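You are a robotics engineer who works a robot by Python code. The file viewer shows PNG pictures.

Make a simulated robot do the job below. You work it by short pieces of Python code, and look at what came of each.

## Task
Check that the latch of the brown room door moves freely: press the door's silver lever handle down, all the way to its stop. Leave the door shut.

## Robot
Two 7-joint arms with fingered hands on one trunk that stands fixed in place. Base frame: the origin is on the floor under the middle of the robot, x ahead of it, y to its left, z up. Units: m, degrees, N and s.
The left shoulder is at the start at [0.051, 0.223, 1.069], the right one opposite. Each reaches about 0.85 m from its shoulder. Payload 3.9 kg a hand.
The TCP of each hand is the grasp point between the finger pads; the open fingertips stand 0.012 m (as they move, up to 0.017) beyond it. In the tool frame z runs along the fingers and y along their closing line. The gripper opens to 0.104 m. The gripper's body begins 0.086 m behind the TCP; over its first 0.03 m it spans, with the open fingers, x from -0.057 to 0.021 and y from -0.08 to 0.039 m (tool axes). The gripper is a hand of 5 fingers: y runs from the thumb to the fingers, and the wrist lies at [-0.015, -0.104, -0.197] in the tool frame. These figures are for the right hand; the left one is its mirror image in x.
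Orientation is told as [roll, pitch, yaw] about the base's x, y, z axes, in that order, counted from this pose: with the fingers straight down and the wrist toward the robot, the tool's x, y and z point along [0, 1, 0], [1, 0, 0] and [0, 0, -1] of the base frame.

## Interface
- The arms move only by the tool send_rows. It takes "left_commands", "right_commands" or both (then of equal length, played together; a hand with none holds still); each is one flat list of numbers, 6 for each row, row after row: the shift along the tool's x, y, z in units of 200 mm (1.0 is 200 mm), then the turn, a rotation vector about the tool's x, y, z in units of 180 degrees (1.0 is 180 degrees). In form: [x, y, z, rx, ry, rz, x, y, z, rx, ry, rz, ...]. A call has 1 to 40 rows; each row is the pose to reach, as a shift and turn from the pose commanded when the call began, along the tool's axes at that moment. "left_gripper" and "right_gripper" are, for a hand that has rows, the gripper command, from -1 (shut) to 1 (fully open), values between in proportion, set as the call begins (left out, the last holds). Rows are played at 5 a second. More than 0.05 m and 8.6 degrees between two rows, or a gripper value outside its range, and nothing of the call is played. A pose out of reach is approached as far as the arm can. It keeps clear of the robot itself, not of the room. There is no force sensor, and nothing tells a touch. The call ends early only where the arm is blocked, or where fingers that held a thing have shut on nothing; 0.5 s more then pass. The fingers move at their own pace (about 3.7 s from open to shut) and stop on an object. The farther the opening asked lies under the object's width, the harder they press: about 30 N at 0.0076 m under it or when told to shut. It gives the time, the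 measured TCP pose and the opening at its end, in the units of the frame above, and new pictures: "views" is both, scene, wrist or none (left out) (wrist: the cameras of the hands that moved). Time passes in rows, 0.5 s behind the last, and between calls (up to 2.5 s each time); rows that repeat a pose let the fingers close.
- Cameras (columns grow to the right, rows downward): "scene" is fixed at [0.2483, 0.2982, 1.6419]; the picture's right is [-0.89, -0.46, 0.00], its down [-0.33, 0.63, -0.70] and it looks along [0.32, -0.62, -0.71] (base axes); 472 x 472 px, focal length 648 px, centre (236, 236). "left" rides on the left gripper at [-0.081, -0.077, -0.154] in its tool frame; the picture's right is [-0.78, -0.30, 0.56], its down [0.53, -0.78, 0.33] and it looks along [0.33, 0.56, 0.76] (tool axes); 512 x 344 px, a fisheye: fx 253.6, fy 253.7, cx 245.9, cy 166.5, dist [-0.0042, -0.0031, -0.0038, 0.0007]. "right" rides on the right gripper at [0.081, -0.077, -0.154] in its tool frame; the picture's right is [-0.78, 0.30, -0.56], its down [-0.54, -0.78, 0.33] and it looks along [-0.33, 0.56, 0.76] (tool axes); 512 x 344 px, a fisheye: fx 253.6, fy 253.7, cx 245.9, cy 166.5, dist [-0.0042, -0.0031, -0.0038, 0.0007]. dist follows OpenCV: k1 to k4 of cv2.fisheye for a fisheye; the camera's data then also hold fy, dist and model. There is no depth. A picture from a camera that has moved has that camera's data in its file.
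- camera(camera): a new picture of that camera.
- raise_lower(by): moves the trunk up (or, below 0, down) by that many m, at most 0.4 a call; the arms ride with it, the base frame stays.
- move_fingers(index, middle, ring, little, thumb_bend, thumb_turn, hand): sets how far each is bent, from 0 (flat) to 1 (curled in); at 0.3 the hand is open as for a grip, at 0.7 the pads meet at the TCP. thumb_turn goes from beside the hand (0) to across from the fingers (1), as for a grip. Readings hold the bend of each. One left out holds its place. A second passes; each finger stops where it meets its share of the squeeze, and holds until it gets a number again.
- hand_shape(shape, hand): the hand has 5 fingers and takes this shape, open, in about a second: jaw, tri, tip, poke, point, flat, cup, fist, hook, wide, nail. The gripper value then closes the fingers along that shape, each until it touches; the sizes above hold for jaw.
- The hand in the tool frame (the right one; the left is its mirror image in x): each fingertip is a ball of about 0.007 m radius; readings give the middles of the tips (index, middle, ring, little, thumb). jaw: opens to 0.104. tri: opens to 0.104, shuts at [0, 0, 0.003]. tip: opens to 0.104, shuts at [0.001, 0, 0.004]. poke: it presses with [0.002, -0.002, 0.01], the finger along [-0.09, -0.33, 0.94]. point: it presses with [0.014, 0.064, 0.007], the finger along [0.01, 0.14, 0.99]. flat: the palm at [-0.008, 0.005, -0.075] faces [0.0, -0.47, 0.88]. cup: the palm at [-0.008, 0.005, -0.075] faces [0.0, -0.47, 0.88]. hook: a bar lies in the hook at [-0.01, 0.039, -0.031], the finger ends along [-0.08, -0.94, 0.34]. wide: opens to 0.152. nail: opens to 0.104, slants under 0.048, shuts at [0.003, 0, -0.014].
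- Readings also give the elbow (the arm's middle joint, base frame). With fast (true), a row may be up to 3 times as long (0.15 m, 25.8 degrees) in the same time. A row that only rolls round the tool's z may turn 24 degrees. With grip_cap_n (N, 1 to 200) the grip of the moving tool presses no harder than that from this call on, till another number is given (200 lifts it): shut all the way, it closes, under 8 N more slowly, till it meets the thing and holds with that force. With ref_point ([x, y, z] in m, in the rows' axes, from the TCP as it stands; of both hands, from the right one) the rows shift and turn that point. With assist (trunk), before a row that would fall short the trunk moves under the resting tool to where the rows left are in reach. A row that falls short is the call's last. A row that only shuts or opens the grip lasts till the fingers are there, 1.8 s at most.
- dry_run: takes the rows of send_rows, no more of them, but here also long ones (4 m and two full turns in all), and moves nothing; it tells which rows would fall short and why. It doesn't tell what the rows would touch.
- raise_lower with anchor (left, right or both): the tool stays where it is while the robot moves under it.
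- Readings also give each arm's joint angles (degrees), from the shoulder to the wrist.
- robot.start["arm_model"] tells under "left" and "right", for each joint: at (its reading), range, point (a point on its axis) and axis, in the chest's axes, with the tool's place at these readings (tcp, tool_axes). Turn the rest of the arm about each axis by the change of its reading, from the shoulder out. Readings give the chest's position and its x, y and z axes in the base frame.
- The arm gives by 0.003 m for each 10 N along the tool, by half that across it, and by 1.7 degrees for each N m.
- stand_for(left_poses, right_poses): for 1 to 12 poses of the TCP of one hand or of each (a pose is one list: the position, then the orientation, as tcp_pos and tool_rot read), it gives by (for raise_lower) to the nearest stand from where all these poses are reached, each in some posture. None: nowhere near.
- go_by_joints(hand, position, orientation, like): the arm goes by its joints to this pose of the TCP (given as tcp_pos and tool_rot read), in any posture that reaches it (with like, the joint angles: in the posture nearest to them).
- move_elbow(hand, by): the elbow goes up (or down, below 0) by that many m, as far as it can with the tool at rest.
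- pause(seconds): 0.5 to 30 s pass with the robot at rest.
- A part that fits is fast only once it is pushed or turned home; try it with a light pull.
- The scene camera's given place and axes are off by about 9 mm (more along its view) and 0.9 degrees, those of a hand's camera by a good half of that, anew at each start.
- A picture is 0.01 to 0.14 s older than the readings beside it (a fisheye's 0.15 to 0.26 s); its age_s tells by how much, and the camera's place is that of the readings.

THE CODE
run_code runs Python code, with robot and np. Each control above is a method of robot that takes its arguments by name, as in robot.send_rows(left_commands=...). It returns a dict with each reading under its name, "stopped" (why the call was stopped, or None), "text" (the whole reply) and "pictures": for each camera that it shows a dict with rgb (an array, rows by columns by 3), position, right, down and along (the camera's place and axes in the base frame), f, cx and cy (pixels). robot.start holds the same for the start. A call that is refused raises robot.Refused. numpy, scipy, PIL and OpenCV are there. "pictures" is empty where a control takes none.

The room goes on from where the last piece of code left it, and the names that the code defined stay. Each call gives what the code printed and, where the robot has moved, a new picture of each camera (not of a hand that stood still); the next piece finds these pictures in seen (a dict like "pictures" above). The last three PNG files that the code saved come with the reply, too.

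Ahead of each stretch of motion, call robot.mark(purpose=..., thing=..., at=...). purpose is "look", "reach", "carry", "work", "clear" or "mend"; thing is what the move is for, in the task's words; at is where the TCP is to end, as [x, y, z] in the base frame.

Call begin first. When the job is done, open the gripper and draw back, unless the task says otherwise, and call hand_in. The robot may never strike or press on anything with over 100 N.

Request:
begin()

```text
The code runs in /workdir/runs/start0.
t: 0.0
left_tcp_pos: [0.5398, 0.1288, 1.1986]
left_tool_rot: [0.0, 0.1, -0.1]
left_finger_gap: 0.1034
left_shape: jaw
left_bend: [0.3, 0.3, 0.3, 0.3, 0.3, 0.97]
left_fingertips: [[-0.0064, 0.0582, 0.0026], [0.01, 0.0591, 0.0038], [0.028, 0.0596, -0.0005], [0.0428, 0.0565, -0.0198], [-0.0002, -0.0585, 0.0023]]
left_joint angles: [117.2, 22.6, -53.6, 79.6, 66.4, -114.1, 46.6]
left_elbow: [0.3373, 0.3347, 1.1786]
right_tcp_pos: [0.3869, -0.2046, 1.1755]
right_tool_rot: [0.0, 0.1, -0.1]
right_finger_gap: 0.1039
right_shape: jaw
right_bend: [0.3, 0.3, 0.3, 0.3, 0.3, 0.97]
right_fingertips: [[0.0057, 0.0569, 0.0022], [-0.0109, 0.0588, 0.0037], [-0.0281, 0.0595, 0.0], [-0.0428, 0.0567, -0.0188], [0.0006, -0.0589, 0.0014]]
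right_joint angles: [126.7, 48.3, -58.6, 113.0, -85.3, 115.2, -115.7]
right_elbow: [0.2481, -0.4575, 1.1877]
trunk travel left (down, up): [-0.191, 0.2]
chest position: [0.0132, -0.0011, 1.074]
chest axes: [[0.9894, -0.0001, -0.1452], [0.0002, 1.0, 0.0006], [0.1452, -0.0006, 0.9894]]
at 0 s; pictures: scene, right, left
```

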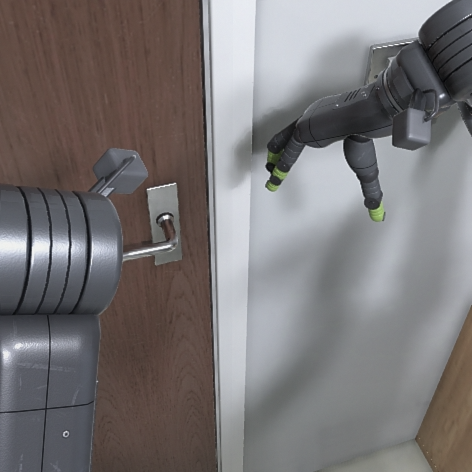

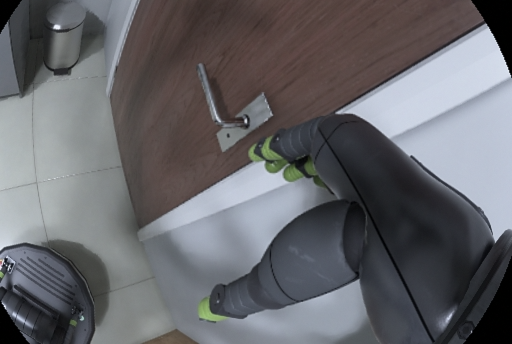

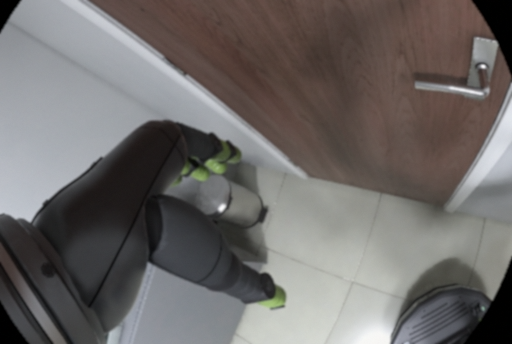

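```python
from PIL import Image
import cv2
S=robot.start
print(S.keys())
P0=S['pictures']
for k,p in P0.items():
    print(k,{a:(b if a!='rgb' else b.shape) for a,b in p.items()})
def crop(p,box,s,name):
    im=Image.fromarray(p['rgb']).crop(box)
    im=im.resize((im.width*s,im.height*s),Image.BICUBIC); im.save(name)
crop(P0['scene'],(100,160,230,290),7,'a.png')
crop(P0['right'],(170,45,300,175),7,'b.png')
crop(P0['left'],(392,10,512,130),7,'c.png')
print(S['arm_model'])
```

```text
dict_keys(['stopped', 'text', 't', 'left_tcp_pos', 'left_tool_rot', 'left_finger_gap', 'left_shape', 'left_bend', 'left_fingertips', 'left_joint angles', 'left_elbow', 'right_tcp_pos', 'right_tool_rot', 'right_finger_gap', 'right_shape', 'right_bend', 'right_fingertips', 'right_joint angles', 'right_elbow', 'trunk travel left (down, up)', 'chest position', 'chest axes', 'pictures', 'arm_model'])
scene {'position': array([0.2483, 0.2982, 1.6419]), 'right': array([-0.8887, -0.4584,  0.    ]), 'down': array([-0.326 ,  0.6321, -0.703 ]), 'along': array([ 0.3223, -0.6248, -0.7112]), 'f': 648.4, 'cx': 236.0, 'cy': 236.0, 'age_s': 0.074, 'rgb': (472, 472, 3)}
right {'position': array([ 0.3084, -0.1238,  1.3317]), 'right': array([ 0.2973, -0.777 ,  0.5549]), 'down': array([-0.7774, -0.5344, -0.3317]), 'along': array([ 0.5542, -0.3328, -0.763 ]), 'f': 253.6, 'cx': 245.9, 'cy': 166.5, 'fy': 253.7, 'dist': array([-0.0042, -0.0031, -0.0038,  0.0007]), 'model': 'fisheye', 'age_s': 0.216, 'rgb': (344, 512, 3)}
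left {'position': array([0.4639, 0.0476, 1.3533]), 'right': array([-0.2961, -0.7757, -0.5574]), 'down': array([-0.7775,  0.5347, -0.331 ]), 'along': array([ 0.5547,  0.3354, -0.7614]), 'f': 253.6, 'cx': 245.9, 'cy': 166.5, 'fy': 253.7, 'dist': array([-0.0042, -0.0031, -0.0038,  0.0007]), 'model': 'fisheye', 'age_s': 0.219, 'rgb': (344, 512, 3)}
{'left': {'at': [117.25, 22.62, -53.64, 79.61, 66.4, -114.13, 46.55], 'range': [[-66.0, 170.0], [-23.0, 147.0], [-147.0, 147.0], [2.0, 144.0], [-164.0, 164.0], [-115.0, 115.0], [-172.0, 172.0]], 'point': [[0.038, 0.1542, 0.0003], [0.038, 0.2237, 0.0003], [0.1186, 0.2615, 0.0419], [0.3067, 0.3349, 0.1525], [0.3374, 0.2811, 0.2296], [0.3683, 0.1451, 0.3807], [0.4075, 0.1451, 0.342]], 'axis': [[-0.0001, -1.0, 0.0006], [-0.4594, 0.0006, 0.8882], [-0.82, -0.3847, -0.4239], [0.5724, -0.5477, -0.6102], [-0.1504, 0.6614, -0.7348], [-0.5095, -0.6888, -0.5157], [-0.7117, 0.0004, 0.7025]], 'slides': [False, False, False, False, False, False, False], 'tcp': [0.5004, 0.13, 0.2007], 'tool_axes': [[-0.0008, 1.0, -0.0014], [0.9893, 0.001, 0.1456], [0.1456, -0.0013, -0.9893]]}, 'right': {'at': [126.75, 48.28, -58.57, 113.0, -85.31, 115.22, -115.74], 'range': [[-66.0, 170.0], [-23.0, 147.0], [-147.0, 147.0], [2.0, 144.0], [-164.0, 164.0], [-115.0, 115.0], [-172.0, 172.0]], 'point': [[0.038, -0.1529, 0.0005], [0.038, -0.2224, 0.0006], [0.0903, -0.2957, 0.0398], [0.2164, -0.4555, 0.1474], [0.2251, -0.386, 0.2171], [0.2197, -0.2184, 0.3362], [0.2588, -0.2184, 0.2976]], 'axis': [[-0.0001, -1.0, 0.0006], [0.5997, -0.0005, -0.8002], [0.5325, -0.7462, 0.3996], [-0.8232, -0.3467, 0.4496], [-0.0267, 0.8147, 0.5793], [-0.6326, 0.4349, -0.6408], [0.7116, -0.0002, -0.7026]], 'slides': [False, False, False, False, False, False, False], 'tcp': [0.3517, -0.2034,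 0.1563], 'tool_axes': [[0.0006, 1.0, 0.0004], [0.9894, -0.0007, 0.1455], [0.1455, 0.0003, -0.9894]]}}
at 0 s; pictures: a.png, b.png, c.png
```

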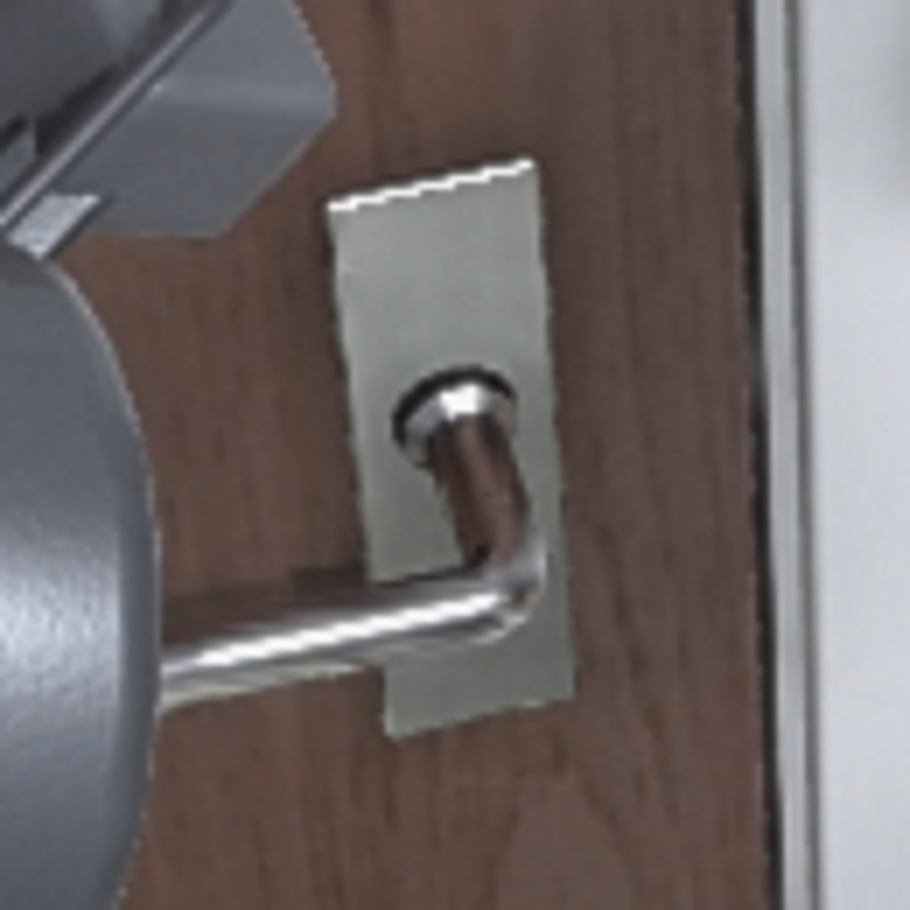

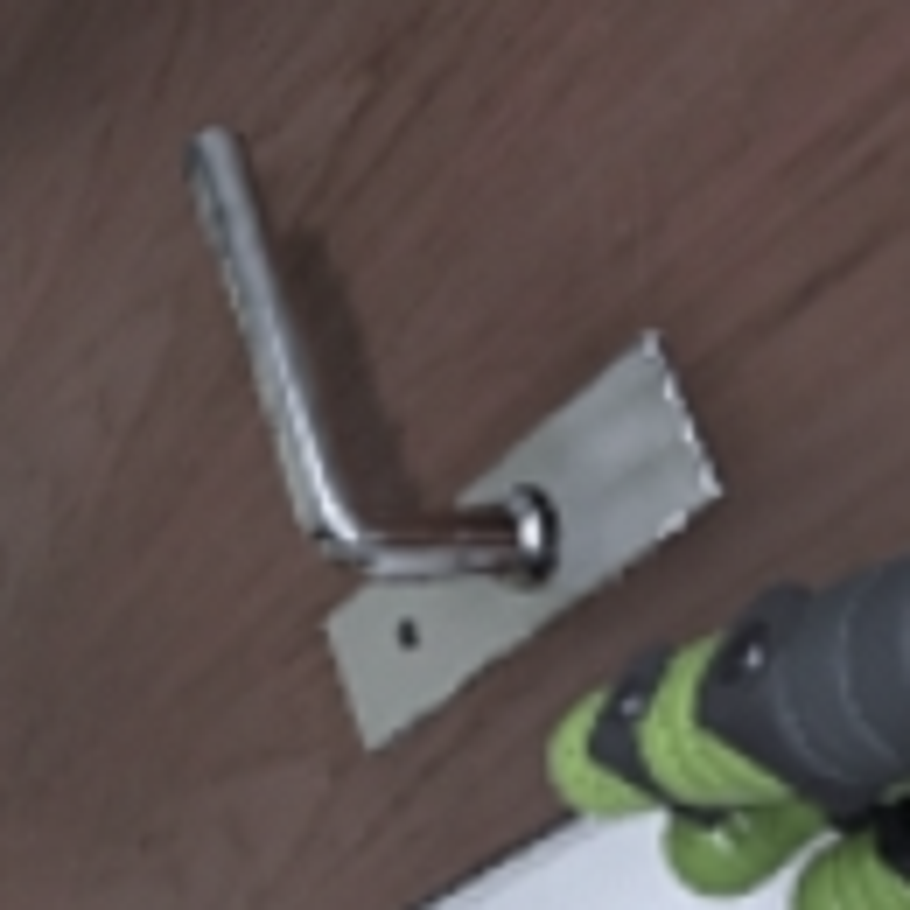

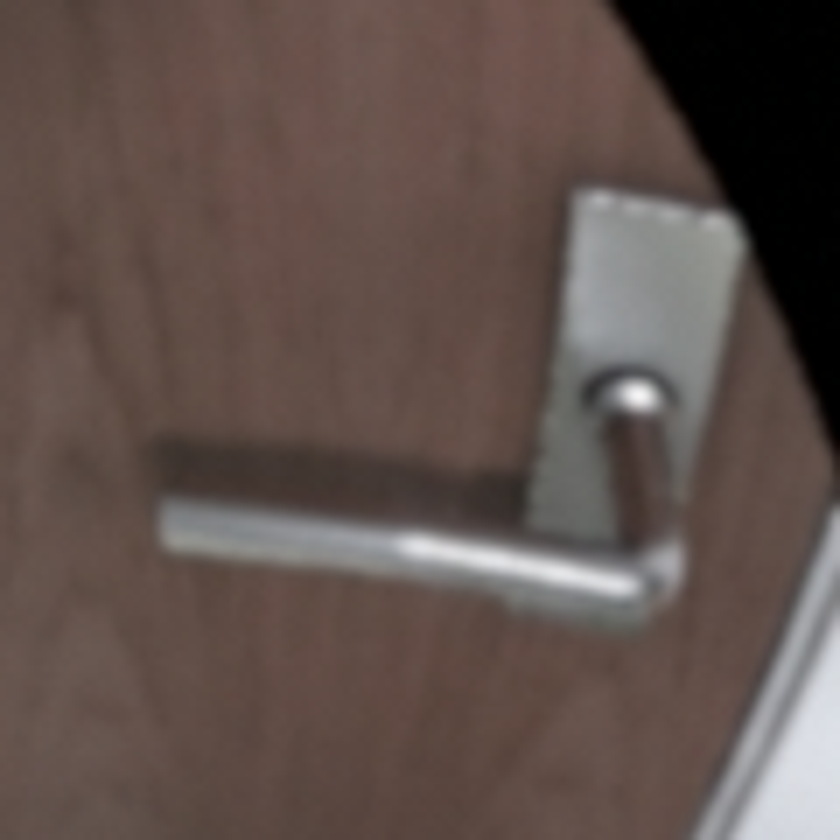

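```python
np.set_printoptions(precision=4,suppress=True)
def ray(p,uv):
    u,v=uv
    if p.get('model')=='fisheye':
        K=np.array([[p['f'],0,p['cx']],[0,p['fy'],p['cy']],[0,0,1]])
        xd=(u-p['cx'])/p['f']; yd=(v-p['cy'])/p['fy']; rd=np.hypot(xd,yd); th=rd
        k=p['dist']
        for _ in range(20): th=rd/(1+k[0]*th**2+k[1]*th**4+k[2]*th**6+k[3]*th**8)
        d=np.array([np.sin(th)*xd/rd,np.sin(th)*yd/rd,np.cos(th)])
    else:
        d=np.array([(u-p['cx'])/p['f'],(v-p['cy'])/p['f'],1])
    d=d[0]*p['right']+d[1]*p['down']+d[2]*p['along']
    return np.array(p['position']),d/np.linalg.norm(d)
def proj(p,X):
    X=np.atleast_2d(X)-p['position']
    x,y,z=X@p['right'],X@p['down'],X@p['along']
    if p.get('model')=='fisheye':
        r=np.hypot(x,y); th=np.arctan2(r,z); k=p['dist']
        rd=th*(1+k[0]*th**2+k[1]*th**4+k[2]*th**6+k[3]*th**8)
        return np.c_[p['cx']+p['f']*rd*x/r,p['cy']+p['fy']*rd*y/r]
    return np.c_[p['cx']+p['f']*x/z,p['cy']+p['f']*y/z]
def tri(rs):
    A=sum(np.eye(3)-np.outer(d,d) for o,d in rs); b=sum((np.eye(3)-np.outer(d,d))@o for o,d in rs)
    X=np.linalg.solve(A,b)
    return X,[round(float(np.linalg.norm(np.cross(X-o,d))),4) for o,d in rs]
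off={'scene':(100,160),'right':(170,45),'left':(392,10)}
obs={'TL':{'scene':(328,208),'right':(650,332),'left':(574,190)},
'TR':{'scene':(535,162),'right':(720,492),'left':(750,218)},
'BL':{'scene':(391,741),'right':(325,623),'left':(508,603)},
'BR':{'scene':(576,695),'right':(370,752),'left':(648,636)},
'base':{'scene':(455,418),'right':(530,535),'left':(630,402)},
'bend':{'scene':(510,597),'right':(338,545),'left':(655,580)},
'tip':{'right':(210,138),'left':(162,524)}}
pts={}
for n,o in obs.items():
    rs=[ray(P0[c],(off[c][0]+u/7-0.5,off[c][1]+v/7-0.5)) for c,(u,v) in o.items()]
    pts[n],e=tri(rs); print(n,pts[n],e, tri(rs[-2:]))
def onz(p,uv,z=0):
    o,d=ray(p,uv); return o+d*(z-o[2])/d[2]
for c,uv in [('left',(308,177)),('left',(446,207)),('right',(110,97)),('right',(139,230))]: print(c,onz(P0[c],uv))
crop(P0['scene'],(0,0,472,472),2,'a.png')
crop(P0['right'],(0,0,512,344),2,'b.png')
crop(P0['left'],(0,0,512,344),2,'c.png')
```

```text
TL [ 0.6299 -0.2115  1.087 ] [0.0108, 0.0027, 0.0085] (array([ 0.6187, -0.209 ,  1.0916]), [0.0005, 0.0005])
TR [ 0.6009 -0.2408  1.0877] [0.0124, 0.0038, 0.0091] (array([ 0.59  , -0.2385,  1.092 ]), [0.0002, 0.0002])
BL [ 0.6286 -0.2107  0.9389] [0.0136, 0.0077, 0.0074] (array([ 0.6188, -0.2097,  0.9421]), [0.0025, 0.0025])
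BR [ 0.5968 -0.2365  0.9437] [0.0155, 0.008, 0.0083] (array([ 0.5873, -0.2364,  0.9453]), [0.0014, 0.0014])
base [ 0.6144 -0.225   1.0274] [0.0126, 0.0043, 0.0087] (array([ 0.6039, -0.2231,  1.0317]), [0.0003, 0.0003])
bend [ 0.576  -0.1847  1.0321] [0.0136, 0.0081, 0.0076] (array([ 0.5667, -0.1844,  1.0346]), [0.003, 0.003])
tip [ 0.6446 -0.1033  1.0373] [0.0, 0.0] (array([ 0.6446, -0.1033,  1.0373]), [0.0, 0.0])
left [1.1263 0.2902 0.    ]
left [ 0.5495 -0.2906  0.    ]
right [1.1288 0.2909 0.    ]
right [ 0.5552 -0.2698  0.    ]
at 0 s; pictures: a.png, b.png, c.png
```

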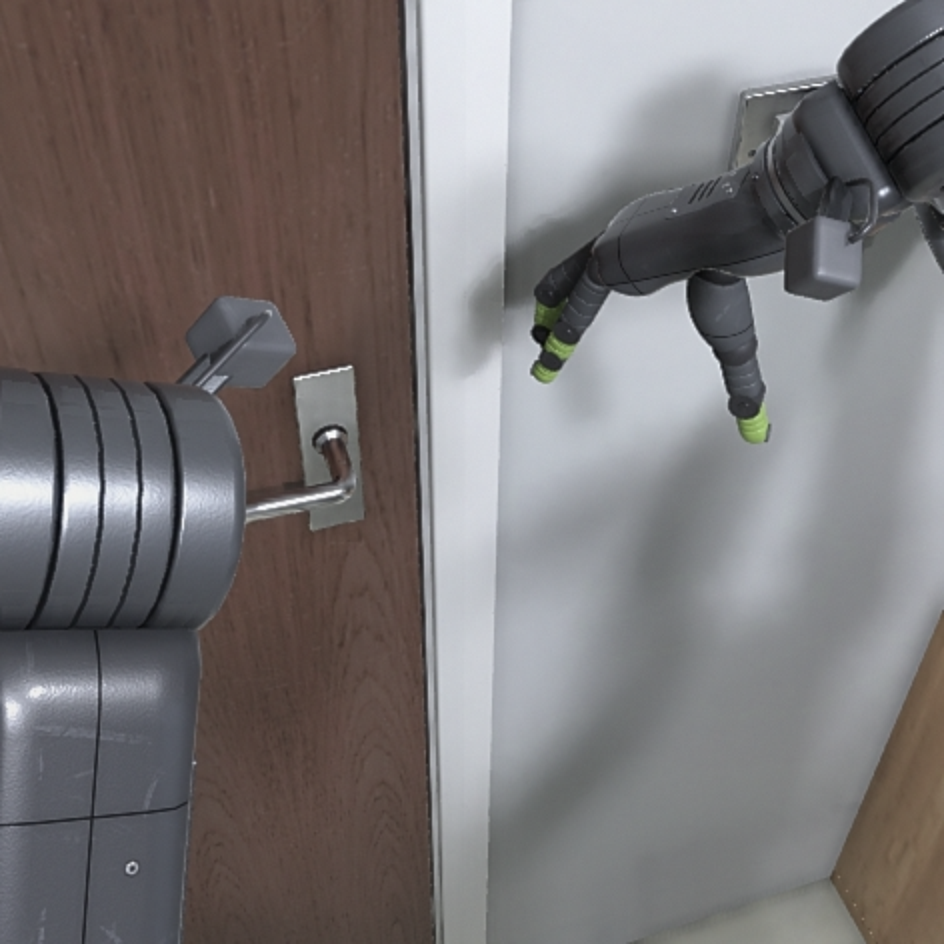

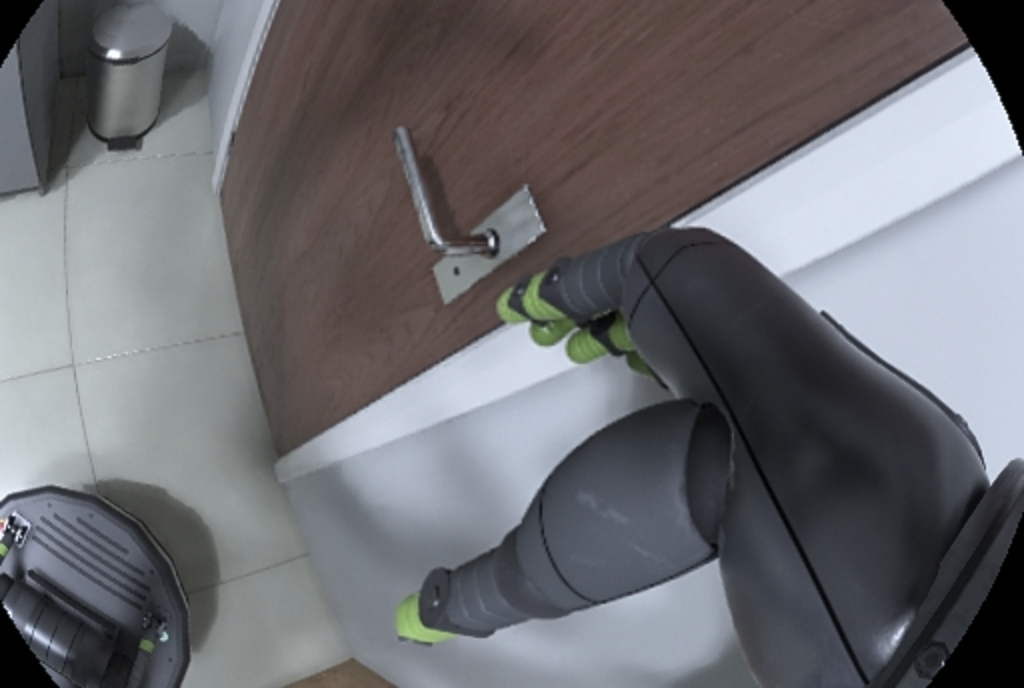

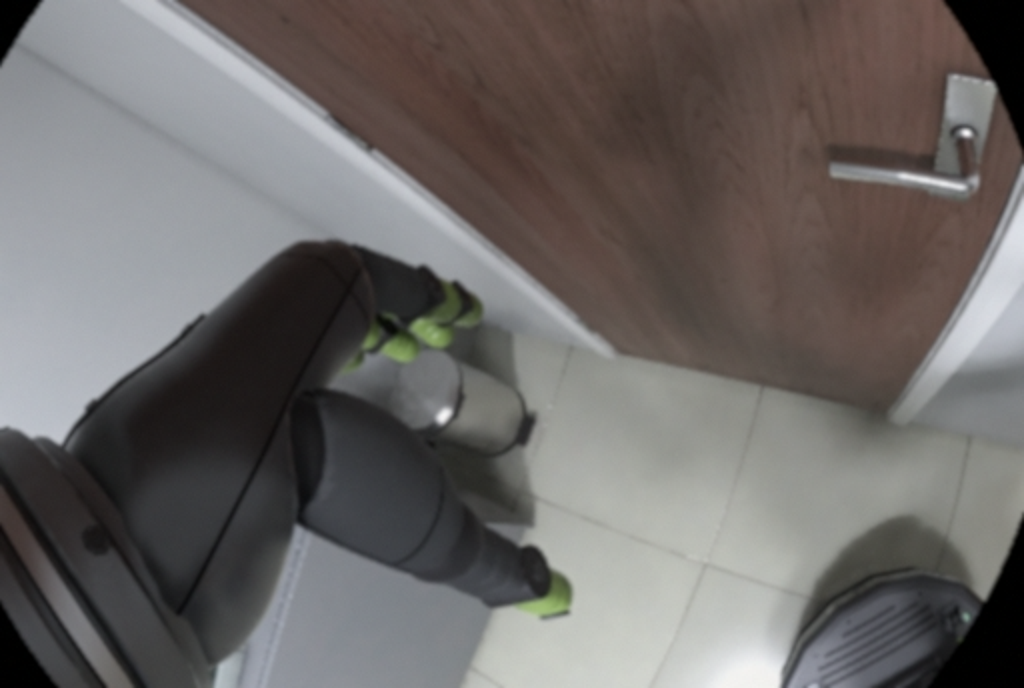

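```python
# average several still pictures to lower the grain
def avg(cam,n=6):
    ps=[robot.camera(camera=cam)['pictures'][cam] for _ in range(n)]
    p=dict(ps[-1]); p['rgb']=np.mean([q['rgb'].astype(float) for q in ps],0).round().astype(np.uint8); return p
A0={c:avg(c) for c in ['scene','left','right']}
def cropim(p,box,s):
    im=Image.fromarray(p['rgb']).crop(box); return im.resize((im.width*s,im.height*s),Image.BICUBIC)
def side(ims,name):
    W=sum(i.width for i in ims);H=max(i.height for i in ims);o=Image.new('RGB',(W,H));x=0
    for i in ims:o.paste(i,(x,0));x+=i.width
    o.save(name)
side([cropim(A0['left'],(140,40,320,190),5),cropim(A0['right'],(90,0,160,110),7)],'a.png')
crop(A0['scene'],(250,60,410,230),6,'b.png')
crop(A0['right'],(235,95,385,215),7,'c.png')
```

```text
at 0 s; pictures: a.png, b.png, c.png
```

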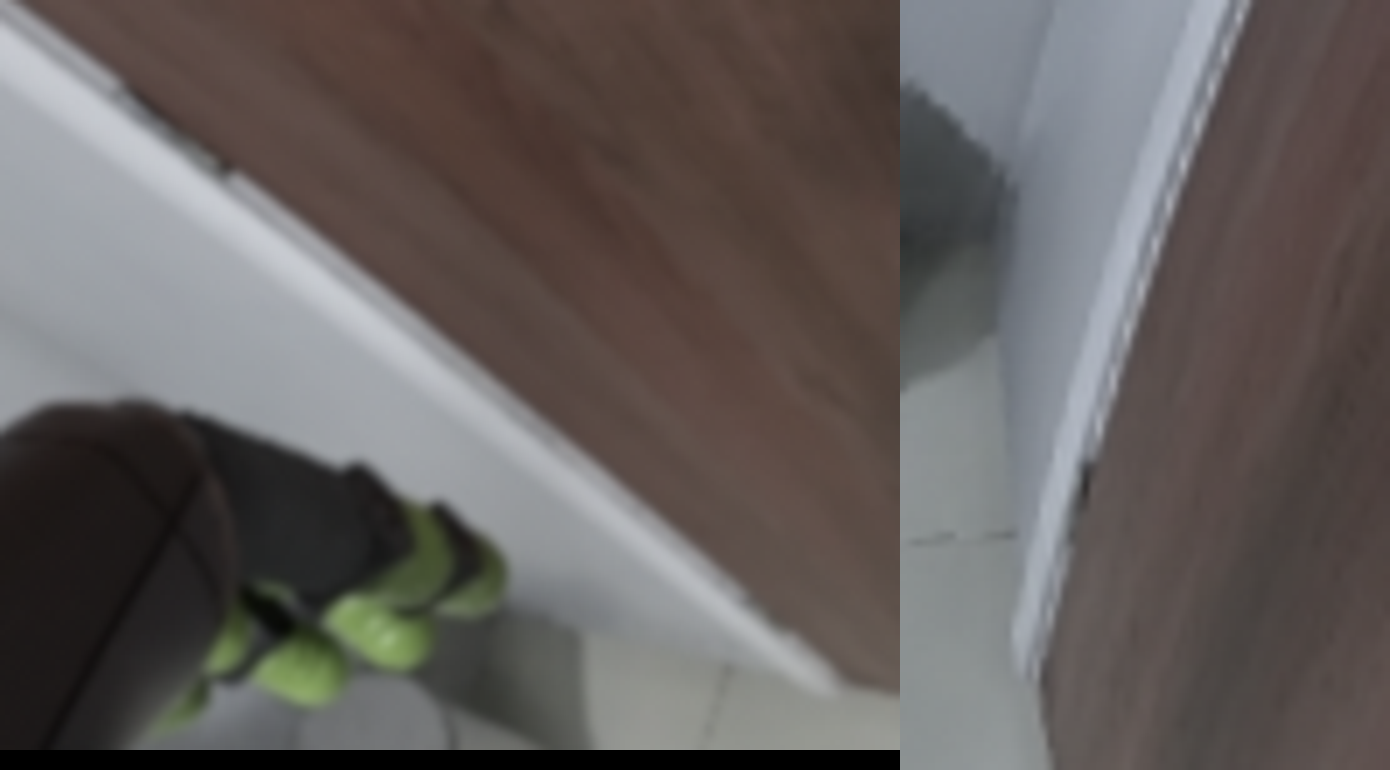

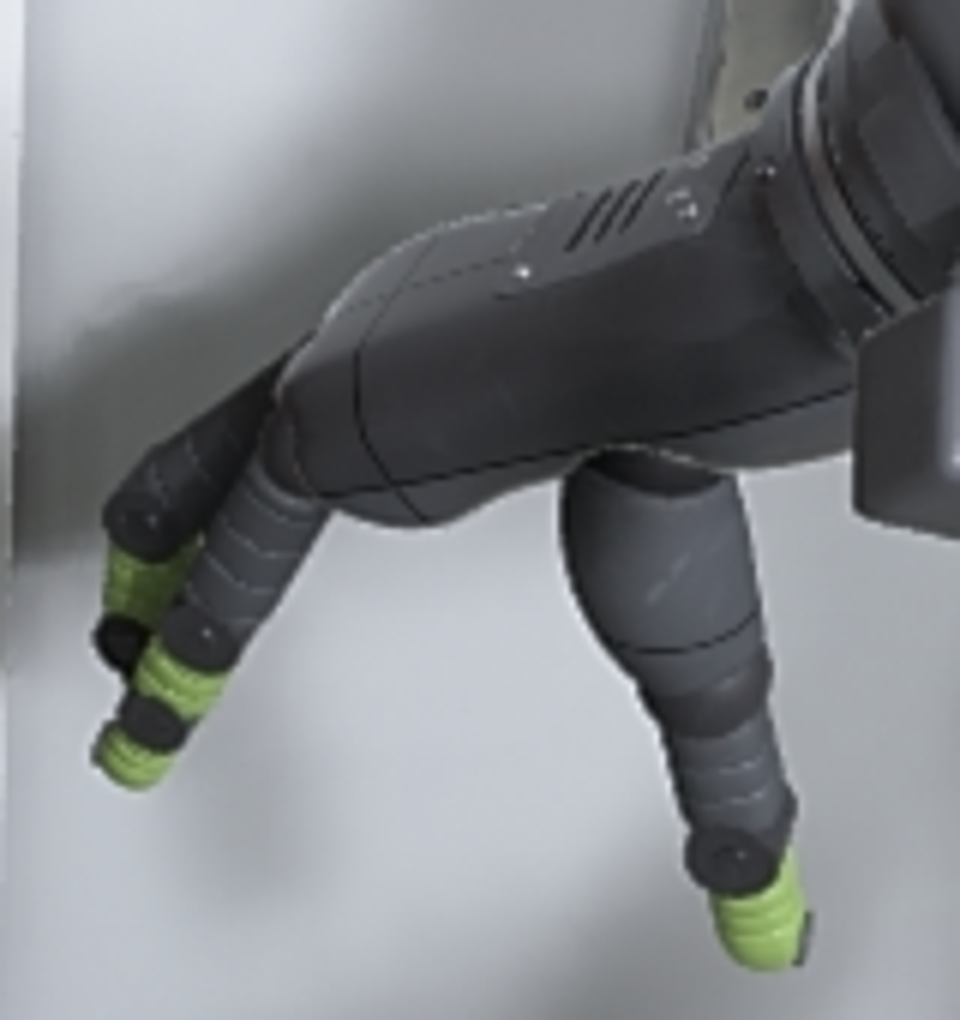

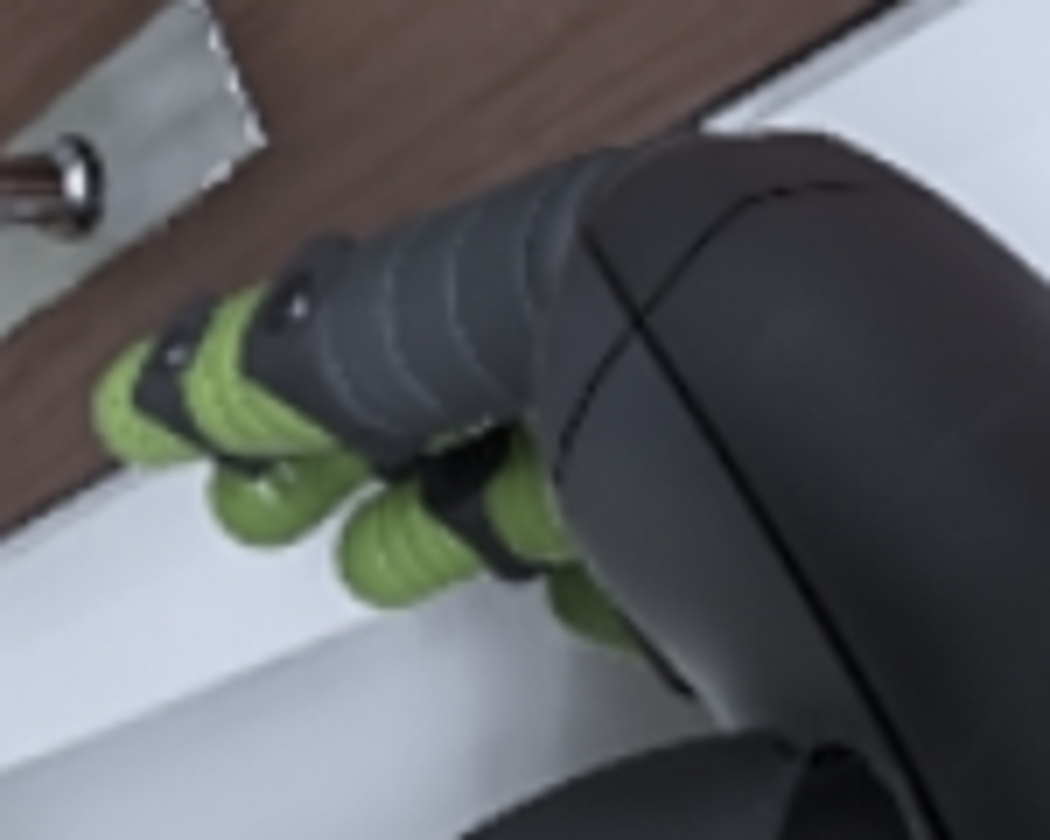

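```python
from scipy.spatial.transform import Rotation as Rot
from scipy.optimize import least_squares
R0=np.array([[0,1,0],[1,0,0],[0,0,-1.]]).T
def Rtool(rpy): return Rot.from_euler('xyz',rpy,degrees=True).as_matrix()@R0
def rpy_of(R): return Rot.from_matrix(R@R0.T).as_euler('xyz',degrees=True)
def adj(p,d):
    q=dict(p); C=np.c_[p['right'],p['down'],p['along']]
    C2=C@Rot.from_rotvec(d[3:]).as_matrix()
    q['position']=p['position']+C@d[:3]; q['right'],q['down'],q['along']=C2.T; return q
def tipw(r,h,i): return np.array(r[h+'_tcp_pos'])+Rtool(r[h+'_tool_rot'])@np.array(r[h+'_fingertips'][i])
O=[]
for n,o in obs.items():
    for c,(u,v) in o.items(): O.append((c,P0[c],n,(off[c][0]+u/7-0.5,off[c][1]+v/7-0.5),0.6 if n not in('bend',) else 1.2))
K=[('scene',P0['scene'],tipw(S,'right',0),(250+133/6-.5,60+757/6-.5),1.5),
   ('scene',P0['scene'],tipw(S,'right',4),(250+765/6-.5,60+930/6-.5),1.5),
   ('right',P0['right'],tipw(S,'right',0),(235+148/7-.5,95+405/7-.5),1.5),
   ('right',P0['right'],tipw(S,'right',1),(235+265/7-.5,95+490/7-.5),1.5),
   ('right',P0['right'],tipw(S,'right',2),(235+393/7-.5,95+550/7-.5),1.5),
   ('left',P0['left'],tipw(S,'left',0),(140+467/5-.5,40+575/5-.5),1.5),
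   ('left',P0['left'],tipw(S,'left',1),(140+392/5-.5,40+632/5-.5),1.5),
   ('left',P0['left'],tipw(S,'left',2),(140+306/5-.5,40+669/5-.5),1.5)]
for c,p,X,uv,s in K: print(c,proj(p,X),np.array(uv))
cams=['scene','right','left']
def model(m):
    B=m[:3]; a=m[3]; t=np.array([np.cos(a),np.sin(a),0]); n=np.array([-np.sin(a),np.cos(a),0]); z=np.array([0,0,1.])
    w,h1,h2,so,L,b=m[4:10]
    return {'TL':B+w*t+h1*z,'TR':B-w*t+h1*z,'BL':B+w*t-h2*z,'BR':B-w*t-h2*z,'base':B+b*n,'bend':B+so*n,'tip':B+so*n+L*t,
            'F1':np.array([m[10],m[11],0])},t,n
O+= [('left',P0['left'],'F1',(308,178),1.5),('right',P0['right'],'F1',(108.5,96.5),1.5)]
def res(x):
    M,t,n=model(x[18:]); D={c:x[6*i:6*i+6] for i,c in enumerate(cams)}; r=[]
    for c,p,nm,uv,s in O: r+=list((proj(adj(p,D[c]),M[nm])[0]-uv)/s)
    for c,p,X,uv,s in K: r+=list((proj(adj(p,D[c]),X)[0]-uv)/s)
    for c in cams:
        k=1 if c=='scene' else .55
        r+=list(D[c][:3]/(k*np.array([.005,.005,.008])))+list(D[c][3:]/(k*np.radians(.55)))
    r.append(((M['F1']-x[18:21])@n-0.005)/0.01)
    return np.array(r)
x0=np.r_[np.zeros(18),.604,-.223,1.032,np.pi/4,.02,.06,.09,.054,.113,0.002,1.127,.29]
sol=least_squares(res,x0,x_scale=0.01); x=sol.x
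cov=np.linalg.inv(sol.jac.T@sol.jac)
print(sol.cost,x[:18].reshape(3,6),x[18:],np.sqrt(np.diag(cov))[18:],np.degrees(x[21]))
M,tv,nv=model(x[18:]); print(M)
D={c:x[6*i:6*i+6] for i,c in enumerate(cams)}
pr=adj(P0['right'],D['right']); ps=adj(P0['scene'],D['scene'])
Rr=Rtool(S['right_tool_rot']); Tr=np.array(S['right_tcp_pos'])
for nm,a,b in [('PIP',(297,305),(205,634)),('DIP',(176,354),(150,722))]:
    r1=ray(pr,(235+a[0]/7-.5,95+a[1]/7-.5)); r2=ray(ps,(250+b[0]/6-.5,60+b[1]/6-.5))
    X,e=tri([r1,r2]); print(nm,Rr.T@(X-Tr),e)
    o=Rr.T@(r1[0]-Tr); d=Rr.T@r1[1]
    for xx in (.014,.017,.02): print('  ',o+d*(xx-o[0])/d[0])
```

```text
scene [[285.6801 191.5026]] [271.6667 185.6667]
scene [[389.732  221.9457]] [377.  214.5]
right [[258.1951 152.1731]] [255.6429 152.3571]
right [[271.7045 161.4326]] [272.3571 164.5   ]
right [[288.1052 169.5924]] [290.6429 173.0714]
left [[234.4583 152.3985]] [232.9 154.5]
left [[221.0552 162.293 ]] [217.9 165.9]
left [[203.4449 170.9041]] [200.7 173.3]
21.01611401154344 [[ 0.0027  0.002   0.0008 -0.0054  0.0172  0.0067]
 [ 0.0004 -0.0015  0.0118  0.0027  0.002  -0.0038]
 [ 0.0019 -0.0019  0.0028  0.0018 -0.0014  0.0015]] [ 0.6063 -0.2242  1.0313  0.7805  0.02    0.0584  0.0883  0.0525  0.1138
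  0.0013  1.1264  0.2937] [0.003  0.002  0.0037 0.009  0.0003 0.0016 0.002  0.0017 0.0014 0.0016
 0.0081 0.0075] 44.716900803855395
{'TL': array([ 0.6205, -0.2101,  1.0896]), 'TR': array([ 0.5921, -0.2382,  1.0896]), 'BL': array([ 0.6205, -0.2101,  0.9429]), 'BR': array([ 0.5921, -0.2382,  0.9429]), 'base': array([ 0.6054, -0.2232,  1.0313]), 'bend': array([ 0.5694, -0.1869,  1.0313]), 'tip': array([ 0.6502, -0.1068,  1.0313]), 'F1': array([1.1264, 0.2937, 0.    ])}
PIP [ 0.0174  0.0405 -0.0413] [0.0001, 0.0001]
   [ 0.014   0.0469 -0.035 ]
   [ 0.017   0.0413 -0.0404]
   [ 0.02    0.0357 -0.0457]
DIP [ 0.015   0.0503 -0.0155] [0.0005, 0.0005]
   [ 0.014   0.0524 -0.0126]
   [ 0.017   0.0465 -0.0191]
   [ 0.02    0.0407 -0.0255]
at 0 s; pictures: none, as the robot has not moved
```

```python
from scipy.spatial.transform import Slerp
cmd=[np.array(S['left_tcp_pos']),Rtool(S['left_tool_rot'])]
def rows(poses,c=None):
    T0,Rc=c or cmd; out=[]
    for T,R in poses: out+=list(Rc.T@(T-T0)/0.2)+list(Rot.from_matrix(Rc.T@R).as_rotvec()/np.pi)
    return [float(v) for v in out]
up=np.array([0,0,1.])
ft=np.array([0,.882,.471]); dt=np.array([0,-.471,.882])
Rp=Rtool([0,-28,-45.3]); print(Rp@ft,Rp@dt,Rp[:,0])
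ct=np.array([.008,0,0])+ft*0.045+dt*(-0.066)
def arc(T,R,deg):
    Q=Rot.from_rotvec(nv*np.radians(deg)).as_matrix(); return M['bend']+Q@(T-M['bend']),Q@R
Tc=M['bend']+0.08*tv+0.009*up-Rp@ct
print(Tc,arc(M['tip'],Rp,45)[0])
poses=[(Tc+0.035*up,Rp),(Tc,Rp)]+[arc(Tc,Rp,a) for a in (15,30,45,60)]
r=robot.dry_run(left_commands=rows(poses)); print(r['text'])
print(robot.stand_for(left_poses=[[float(v) for v in np.r_[T,rpy_of(R)]] for T,R in poses])['text'])
```

```text
[ 0.7033 -0.7107 -0.0018] [-0.0013  0.0013 -0.9999] [0.7108 0.7034 0.    ]
[ 0.5888 -0.1041  0.9743] [ 0.6266 -0.1303  0.9508]
every row is in reach
left fingertips at the last pose, as now bent (base frame): [[0.578, -0.188, 0.959], [0.585, -0.184, 0.944], [0.593, -0.174, 0.931], [0.599, -0.152, 0.926], [0.474, -0.146, 0.927]]
by: 0.0
at 0 s; pictures: scene
```

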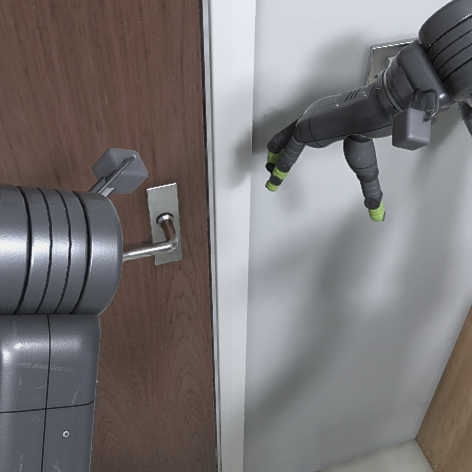

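```python
robot.mark(purpose="reach",thing="the door's silver lever handle",at=[float(v) for v in Tc])
r=robot.hand_shape(shape='flat',hand='left'); print(r['text'])
F=np.array(r['left_fingertips']); print(np.c_[F[:,0],F@ft,F@dt])
```

```text
t: 0.9
left_tcp_pos: [0.5398, 0.1284, 1.1986]
left_tool_rot: [0.0, 0.1, 0.0]
left_finger_gap: 0.0
left_shape: flat
left_bend: [0.02, 0.01, 0.02, 0.04, 0.33, 0.14]
left_fingertips: [[-0.0109, 0.0924, -0.0192], [0.0106, 0.1028, -0.0163], [0.0326, 0.0947, -0.0204], [0.0541, 0.0725, -0.0328], [-0.0469, 0.0518, -0.0454]]
left_joint angles: [117.3, 22.5, -53.7, 79.5, 66.4, -114.2, 46.6]
left_elbow: [0.3376, 0.3342, 1.18]
right_tcp_pos: [0.3869, -0.2049, 1.1753]
right_tool_rot: [0.0, 0.2, 0.0]
right_finger_gap: 0.1039
right_shape: jaw
right_bend: [0.3, 0.3, 0.3, 0.3, 0.3, 0.97]
right_fingertips: [[0.0057, 0.0569, 0.0022], [-0.0109, 0.0588, 0.0037], [-0.0281, 0.0595, 0.0], [-0.0428, 0.0567, -0.0188], [0.0006, -0.0589, 0.0014]]
right_joint angles: [126.7, 48.3, -58.6, 113.0, -85.3, 115.2, -115.8]
right_elbow: [0.2481, -0.4575, 1.1877]
trunk travel left (down, up): [-0.191, 0.2]
chest position: [0.0132, -0.0012, 1.074]
chest axes: [[0.9894, 0.0001, -0.1452], [0.0, 1.0, 0.0006], [0.1452, -0.0006, 0.9894]]
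[[-0.0109  0.0725 -0.0605]
 [ 0.0106  0.083  -0.0628]
 [ 0.0326  0.0739 -0.0626]
 [ 0.0541  0.0485 -0.0631]
 [-0.0469  0.0243 -0.0644]]
at 1 s; pictures: scene, left
```

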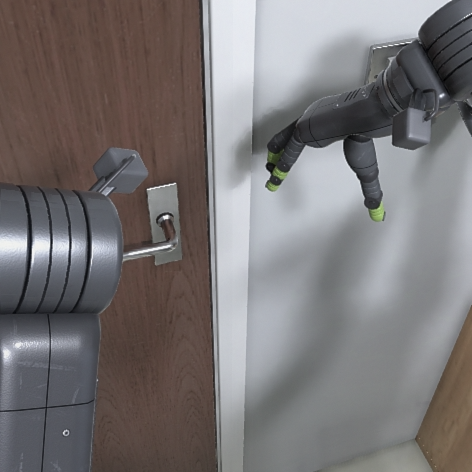

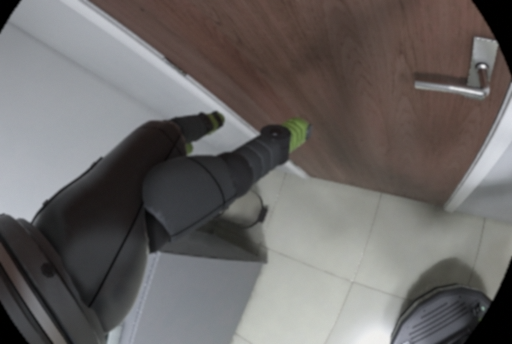

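```python
pl=avg('left'); crop(pl,(150,90,330,230),6,'a.png')
pla=adj(pl,D['left'])
for i in range(5): print(proj(pla,tipw(r,'left',i)))
Tl=np.array(r['left_tcp_pos']);Rl=Rtool(r['left_tool_rot'])
im=cv2.imread('a.png')
for sl,col in [(0,(0,0,255)),(7,(0,255,255)),(14,(255,0,0))]:
    for s in np.linspace(0,.06,7):
        q=F[0]-s*(ft*np.cos(np.radians(sl))+dt*np.sin(np.radians(sl)))
        u,v=proj(pla,Tl+Rl@q)[0]; cv2.circle(im,(int((u+.5-150)*6),int((v+.5-90)*6)),3,col,-1)
cv2.imwrite('a.png',im)
```

```text
[[211.0938 113.8215]]
[[194.2434 122.1454]]
[[176.5093 140.0369]]
[[154.139  166.1345]]
[[237.8792 101.6081]]
at 1 s; pictures: a.png
```

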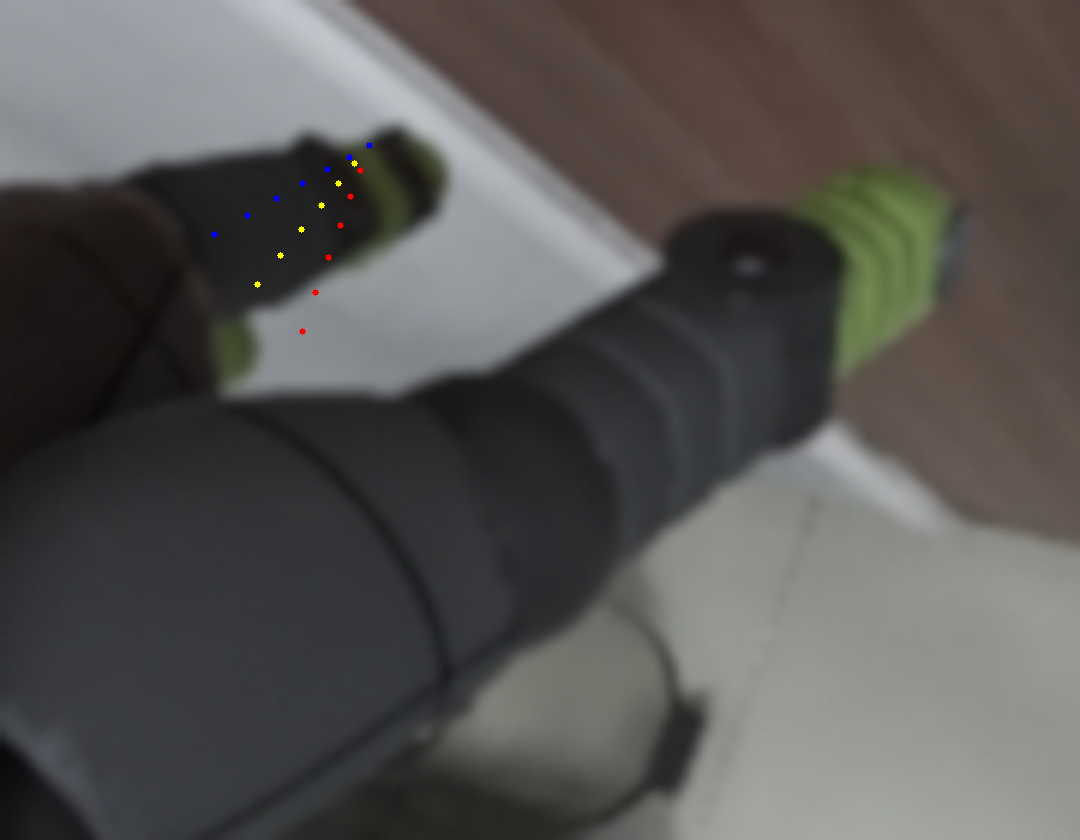

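```python
r=robot.camera(camera='left'); print(r['text'])
F=np.array(r['left_fingertips']); print(np.c_[F[:,0],F@ft,F@dt])
for i in range(5): print(proj(pla,tipw(r,'left',i)))
```

```text
taken
Traceback (most recent call last):
  File "code8", line 3, in <module>
    F=np.array(r['left_fingertips']); print(np.c_[F[:,0],F@ft,F@dt])
               ~^^^^^^^^^^^^^^^^^^^
KeyError: 'left_fingertips'
at 1 s; pictures: none, as the robot has not moved
```

```python
for nm,uv in [('thumb tip',(150+890/6,90+235/6)),('thumb IP',(150+750/6,90+330/6)),('index tip',(150+400/6,90+175/6))]:
    o,d=ray(pla,uv); o=Rl.T@(o-Tl); d=Rl.T@d
    for xx in ((-.045,-.04,-.035) if 'thumb' in nm else (-.013,-.011,-.009)):
        q=o+d*(xx-o[0])/d[0]; print(nm,q,round(q@ft,4),round(q@dt,4))
Rp=Rtool([0,-40,-45.3])
ct=np.array([.0106,0,0])+ft*0.047+dt*(-0.059)
Tc=M['bend']+0.078*tv+0.0085*up-Rp@ct
Th=Tc+0.045*up+0.008*nv
print(Tc,Th)
def path(a,b,n,via=None):
    sl=Slerp([0,1],Rot.from_matrix([a[1],b[1]])); out=[]
    for i in range(1,n+1):
        s=i/n; s=0.5*s+0.5*(3*s*s-2*s**3)
        c=(a[0]+b[0])/2 if via is None else via
        out.append(((1-s)**2*a[0]+2*s*(1-s)*c+s*s*b[0],sl(s).as_matrix()))
    return out
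cmd=[np.array([0.5398,0.1286,1.1986]),Rtool([0,0.1,0])]
pp=path(cmd,(Th,Rp),14,via=Th+0.08*up+0.09*nv+0.04*tv)
for T,R in pp:
    print(T,'tip off door',round((T+R@F[1]-M['base'])@nv,3),'tip z',round((T+R@F[1])[2],3),'cam',T+R@np.array([-.081,-.077,-.154]),'wrist',T+R@np.array([.015,-.104,-.197]))
print(robot.dry_run(left_commands=rows(pp))['text'])
```

```text
thumb tip [-0.045   0.1786  0.1895] 0.2468 0.083
thumb tip [-0.04    0.2119  0.2346] 0.2974 0.1071
thumb tip [-0.035   0.2452  0.2797] 0.348 0.1312
thumb IP [-0.045   0.0375 -0.002 ] 0.0321 -0.0194
thumb IP [-0.04    0.0521  0.0178] 0.0544 -0.0089
thumb IP [-0.035   0.0668  0.0376] 0.0766 0.0017
index tip [-0.013   0.0852 -0.0164] 0.0674 -0.0546
index tip [-0.011   0.0898 -0.0125] 0.0733 -0.0533
index tip [-0.009   0.0943 -0.0087] 0.0791 -0.0521
[ 0.5935 -0.1154  0.9723] [ 0.5879 -0.1097  1.0173]
[0.541  0.1161 1.1899] tip off door 0.22 tip z 1.209 cam [0.4573 0.0396 1.3427] wrist [0.4323 0.1369 1.3839]
[0.5426 0.1001 1.1787] tip off door 0.205 tip z 1.201 cam [0.4502 0.0297 1.3294] wrist [0.4279 0.1287 1.3681]
[0.5448 0.0815 1.1655] tip off door 0.187 tip z 1.193 cam [0.4423 0.0188 1.3131] wrist [0.4235 0.1195 1.3491]
[0.5474 0.061  1.1508] tip off door 0.168 tip z 1.183 cam [0.4344 0.0075 1.2942] wrist [0.4196 0.1099 1.3272]
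[0.5506 0.0394 1.1352] tip off door 0.149 tip z 1.173 cam [ 0.4268 -0.0035  1.2731] wrist [0.4168 0.1004 1.3031]
[0.5543 0.0175 1.1189] tip off door 0.129 tip z 1.163 cam [ 0.4203 -0.0137  1.2504] wrist [0.4155 0.0914 1.2775]
[ 0.5584 -0.0041  1.1027] tip off door 0.11 tip z 1.152 cam [ 0.4152 -0.0228  1.2266] wrist [0.416  0.083  1.2509]
[ 0.5629 -0.0248  1.0867] tip off door 0.092 tip z 1.142 cam [ 0.4118 -0.0307  1.2023] wrist [0.4183 0.0754 1.2242]
[ 0.5675 -0.0443  1.0715] tip off door 0.076 tip z 1.132 cam [ 0.4101 -0.0373  1.1781] wrist [0.4224 0.0687 1.1981]
[ 0.5723 -0.062   1.0573] tip off door 0.062 tip z 1.123 cam [ 0.4101 -0.0427  1.1549] wrist [0.428  0.0628 1.1733]
[ 0.5769 -0.0776  1.0445] tip off door 0.049 tip z 1.114 cam [ 0.4114 -0.047   1.1334] wrist [0.4345 0.0577 1.1506]
[ 0.5812 -0.0909  1.0334] tip off door 0.039 tip z 1.107 cam [ 0.4138 -0.0503  1.1142] wrist [0.4414 0.0535 1.1306]
[ 0.5849 -0.1017  1.0243] tip off door 0.031 tip z 1.101 cam [ 0.4166 -0.0527  1.0982] wrist [0.4479 0.05   1.114 ]
[ 0.5879 -0.1097  1.0173] tip off door 0.025 tip z 1.096 cam [ 0.4192 -0.0544  1.0858] wrist [0.4534 0.0475 1.1014]
every row is in reach
left fingertips at the last pose, as now bent (base frame): [[0.62, -0.158, 1.093], [0.643, -0.15, 1.097], [0.652, -0.129, 1.096], [0.65, -0.096, 1.091], [0.561, -0.151, 1.086]]
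at 1 s; pictures: scene
```

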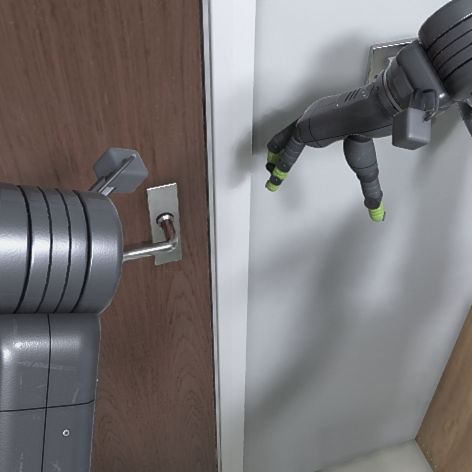

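```python
def go(poses,**k):
    global cmd
    r=robot.send_rows(left_commands=rows(poses),**k)
    cmd=[poses[-1][0].copy(),poses[-1][1].copy()]
    T=np.array(r['left_tcp_pos']);R=Rtool(r['left_tool_rot'])
    print('stopped',r['stopped'],'t',r['t'],'pos',T,'err mm',(T-cmd[0])*1000,'rot err (tool)',np.degrees(Rot.from_matrix(cmd[1].T@R).as_rotvec()))
    F=np.array(r['left_fingertips']); print('bend',r['left_bend']); print(np.c_[F[:,0],F@ft,F@dt]); print(r['left_joint angles'],r['left_elbow'],r['right_tcp_pos'],r['chest position'])
    return r
robot.mark(purpose="reach",thing="the door's silver lever handle",at=[float(v) for v in Th])
r1=go(pp)
A1={c:avg(c) for c in cams}
def overlay(p,c,P,box,s):
    im=np.array(cropim(p,box,s)); q=adj(p,D[c])
    for X in P:
        u,v=proj(q,X)[0]; cv2.circle(im,(int((u+.5-box[0])*s),int((v+.5-box[1])*s)),3,(255,0,0),-1)
    return Image.fromarray(im)
PP=[M[k] for k in ['TL','TR','BL','BR','base','bend','tip']]+[tipw(r1,'left',i) for i in range(5)]
overlay(A1['scene'],'scene',PP,(70,160,210,290),7).save('a.png')
overlay(A1['right'],'right',PP,(160,35,300,165),7).save('b.png')
overlay(A1['left'],'left',PP,(170,70,340,230),6).save('c.png')
```

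```text
stopped None t 4.8 pos [ 0.5862 -0.1097  1.0193] err mm [-1.6772  0.0122  1.9583] rot err (tool) [-0.1     0.1287 -0.1531]
bend [0.02, 0.0, 0.0, 0.01, 0.7, 0.0]
[[-0.011   0.0728 -0.0618]
 [ 0.011   0.0844 -0.067 ]
 [ 0.0333  0.0742 -0.0672]
 [ 0.0548  0.049  -0.0677]
 [-0.0396  0.0282 -0.0675]]
[84.7, 20.3, -66.7, 100.0, 35.4, -44.3, 42.5] [0.3565, 0.3202, 1.0048] [0.3859, -0.2053, 1.1759] [0.0134, -0.0009, 1.0755]
at 5 s; pictures: scene, left, a.png, b.png, c.png
```

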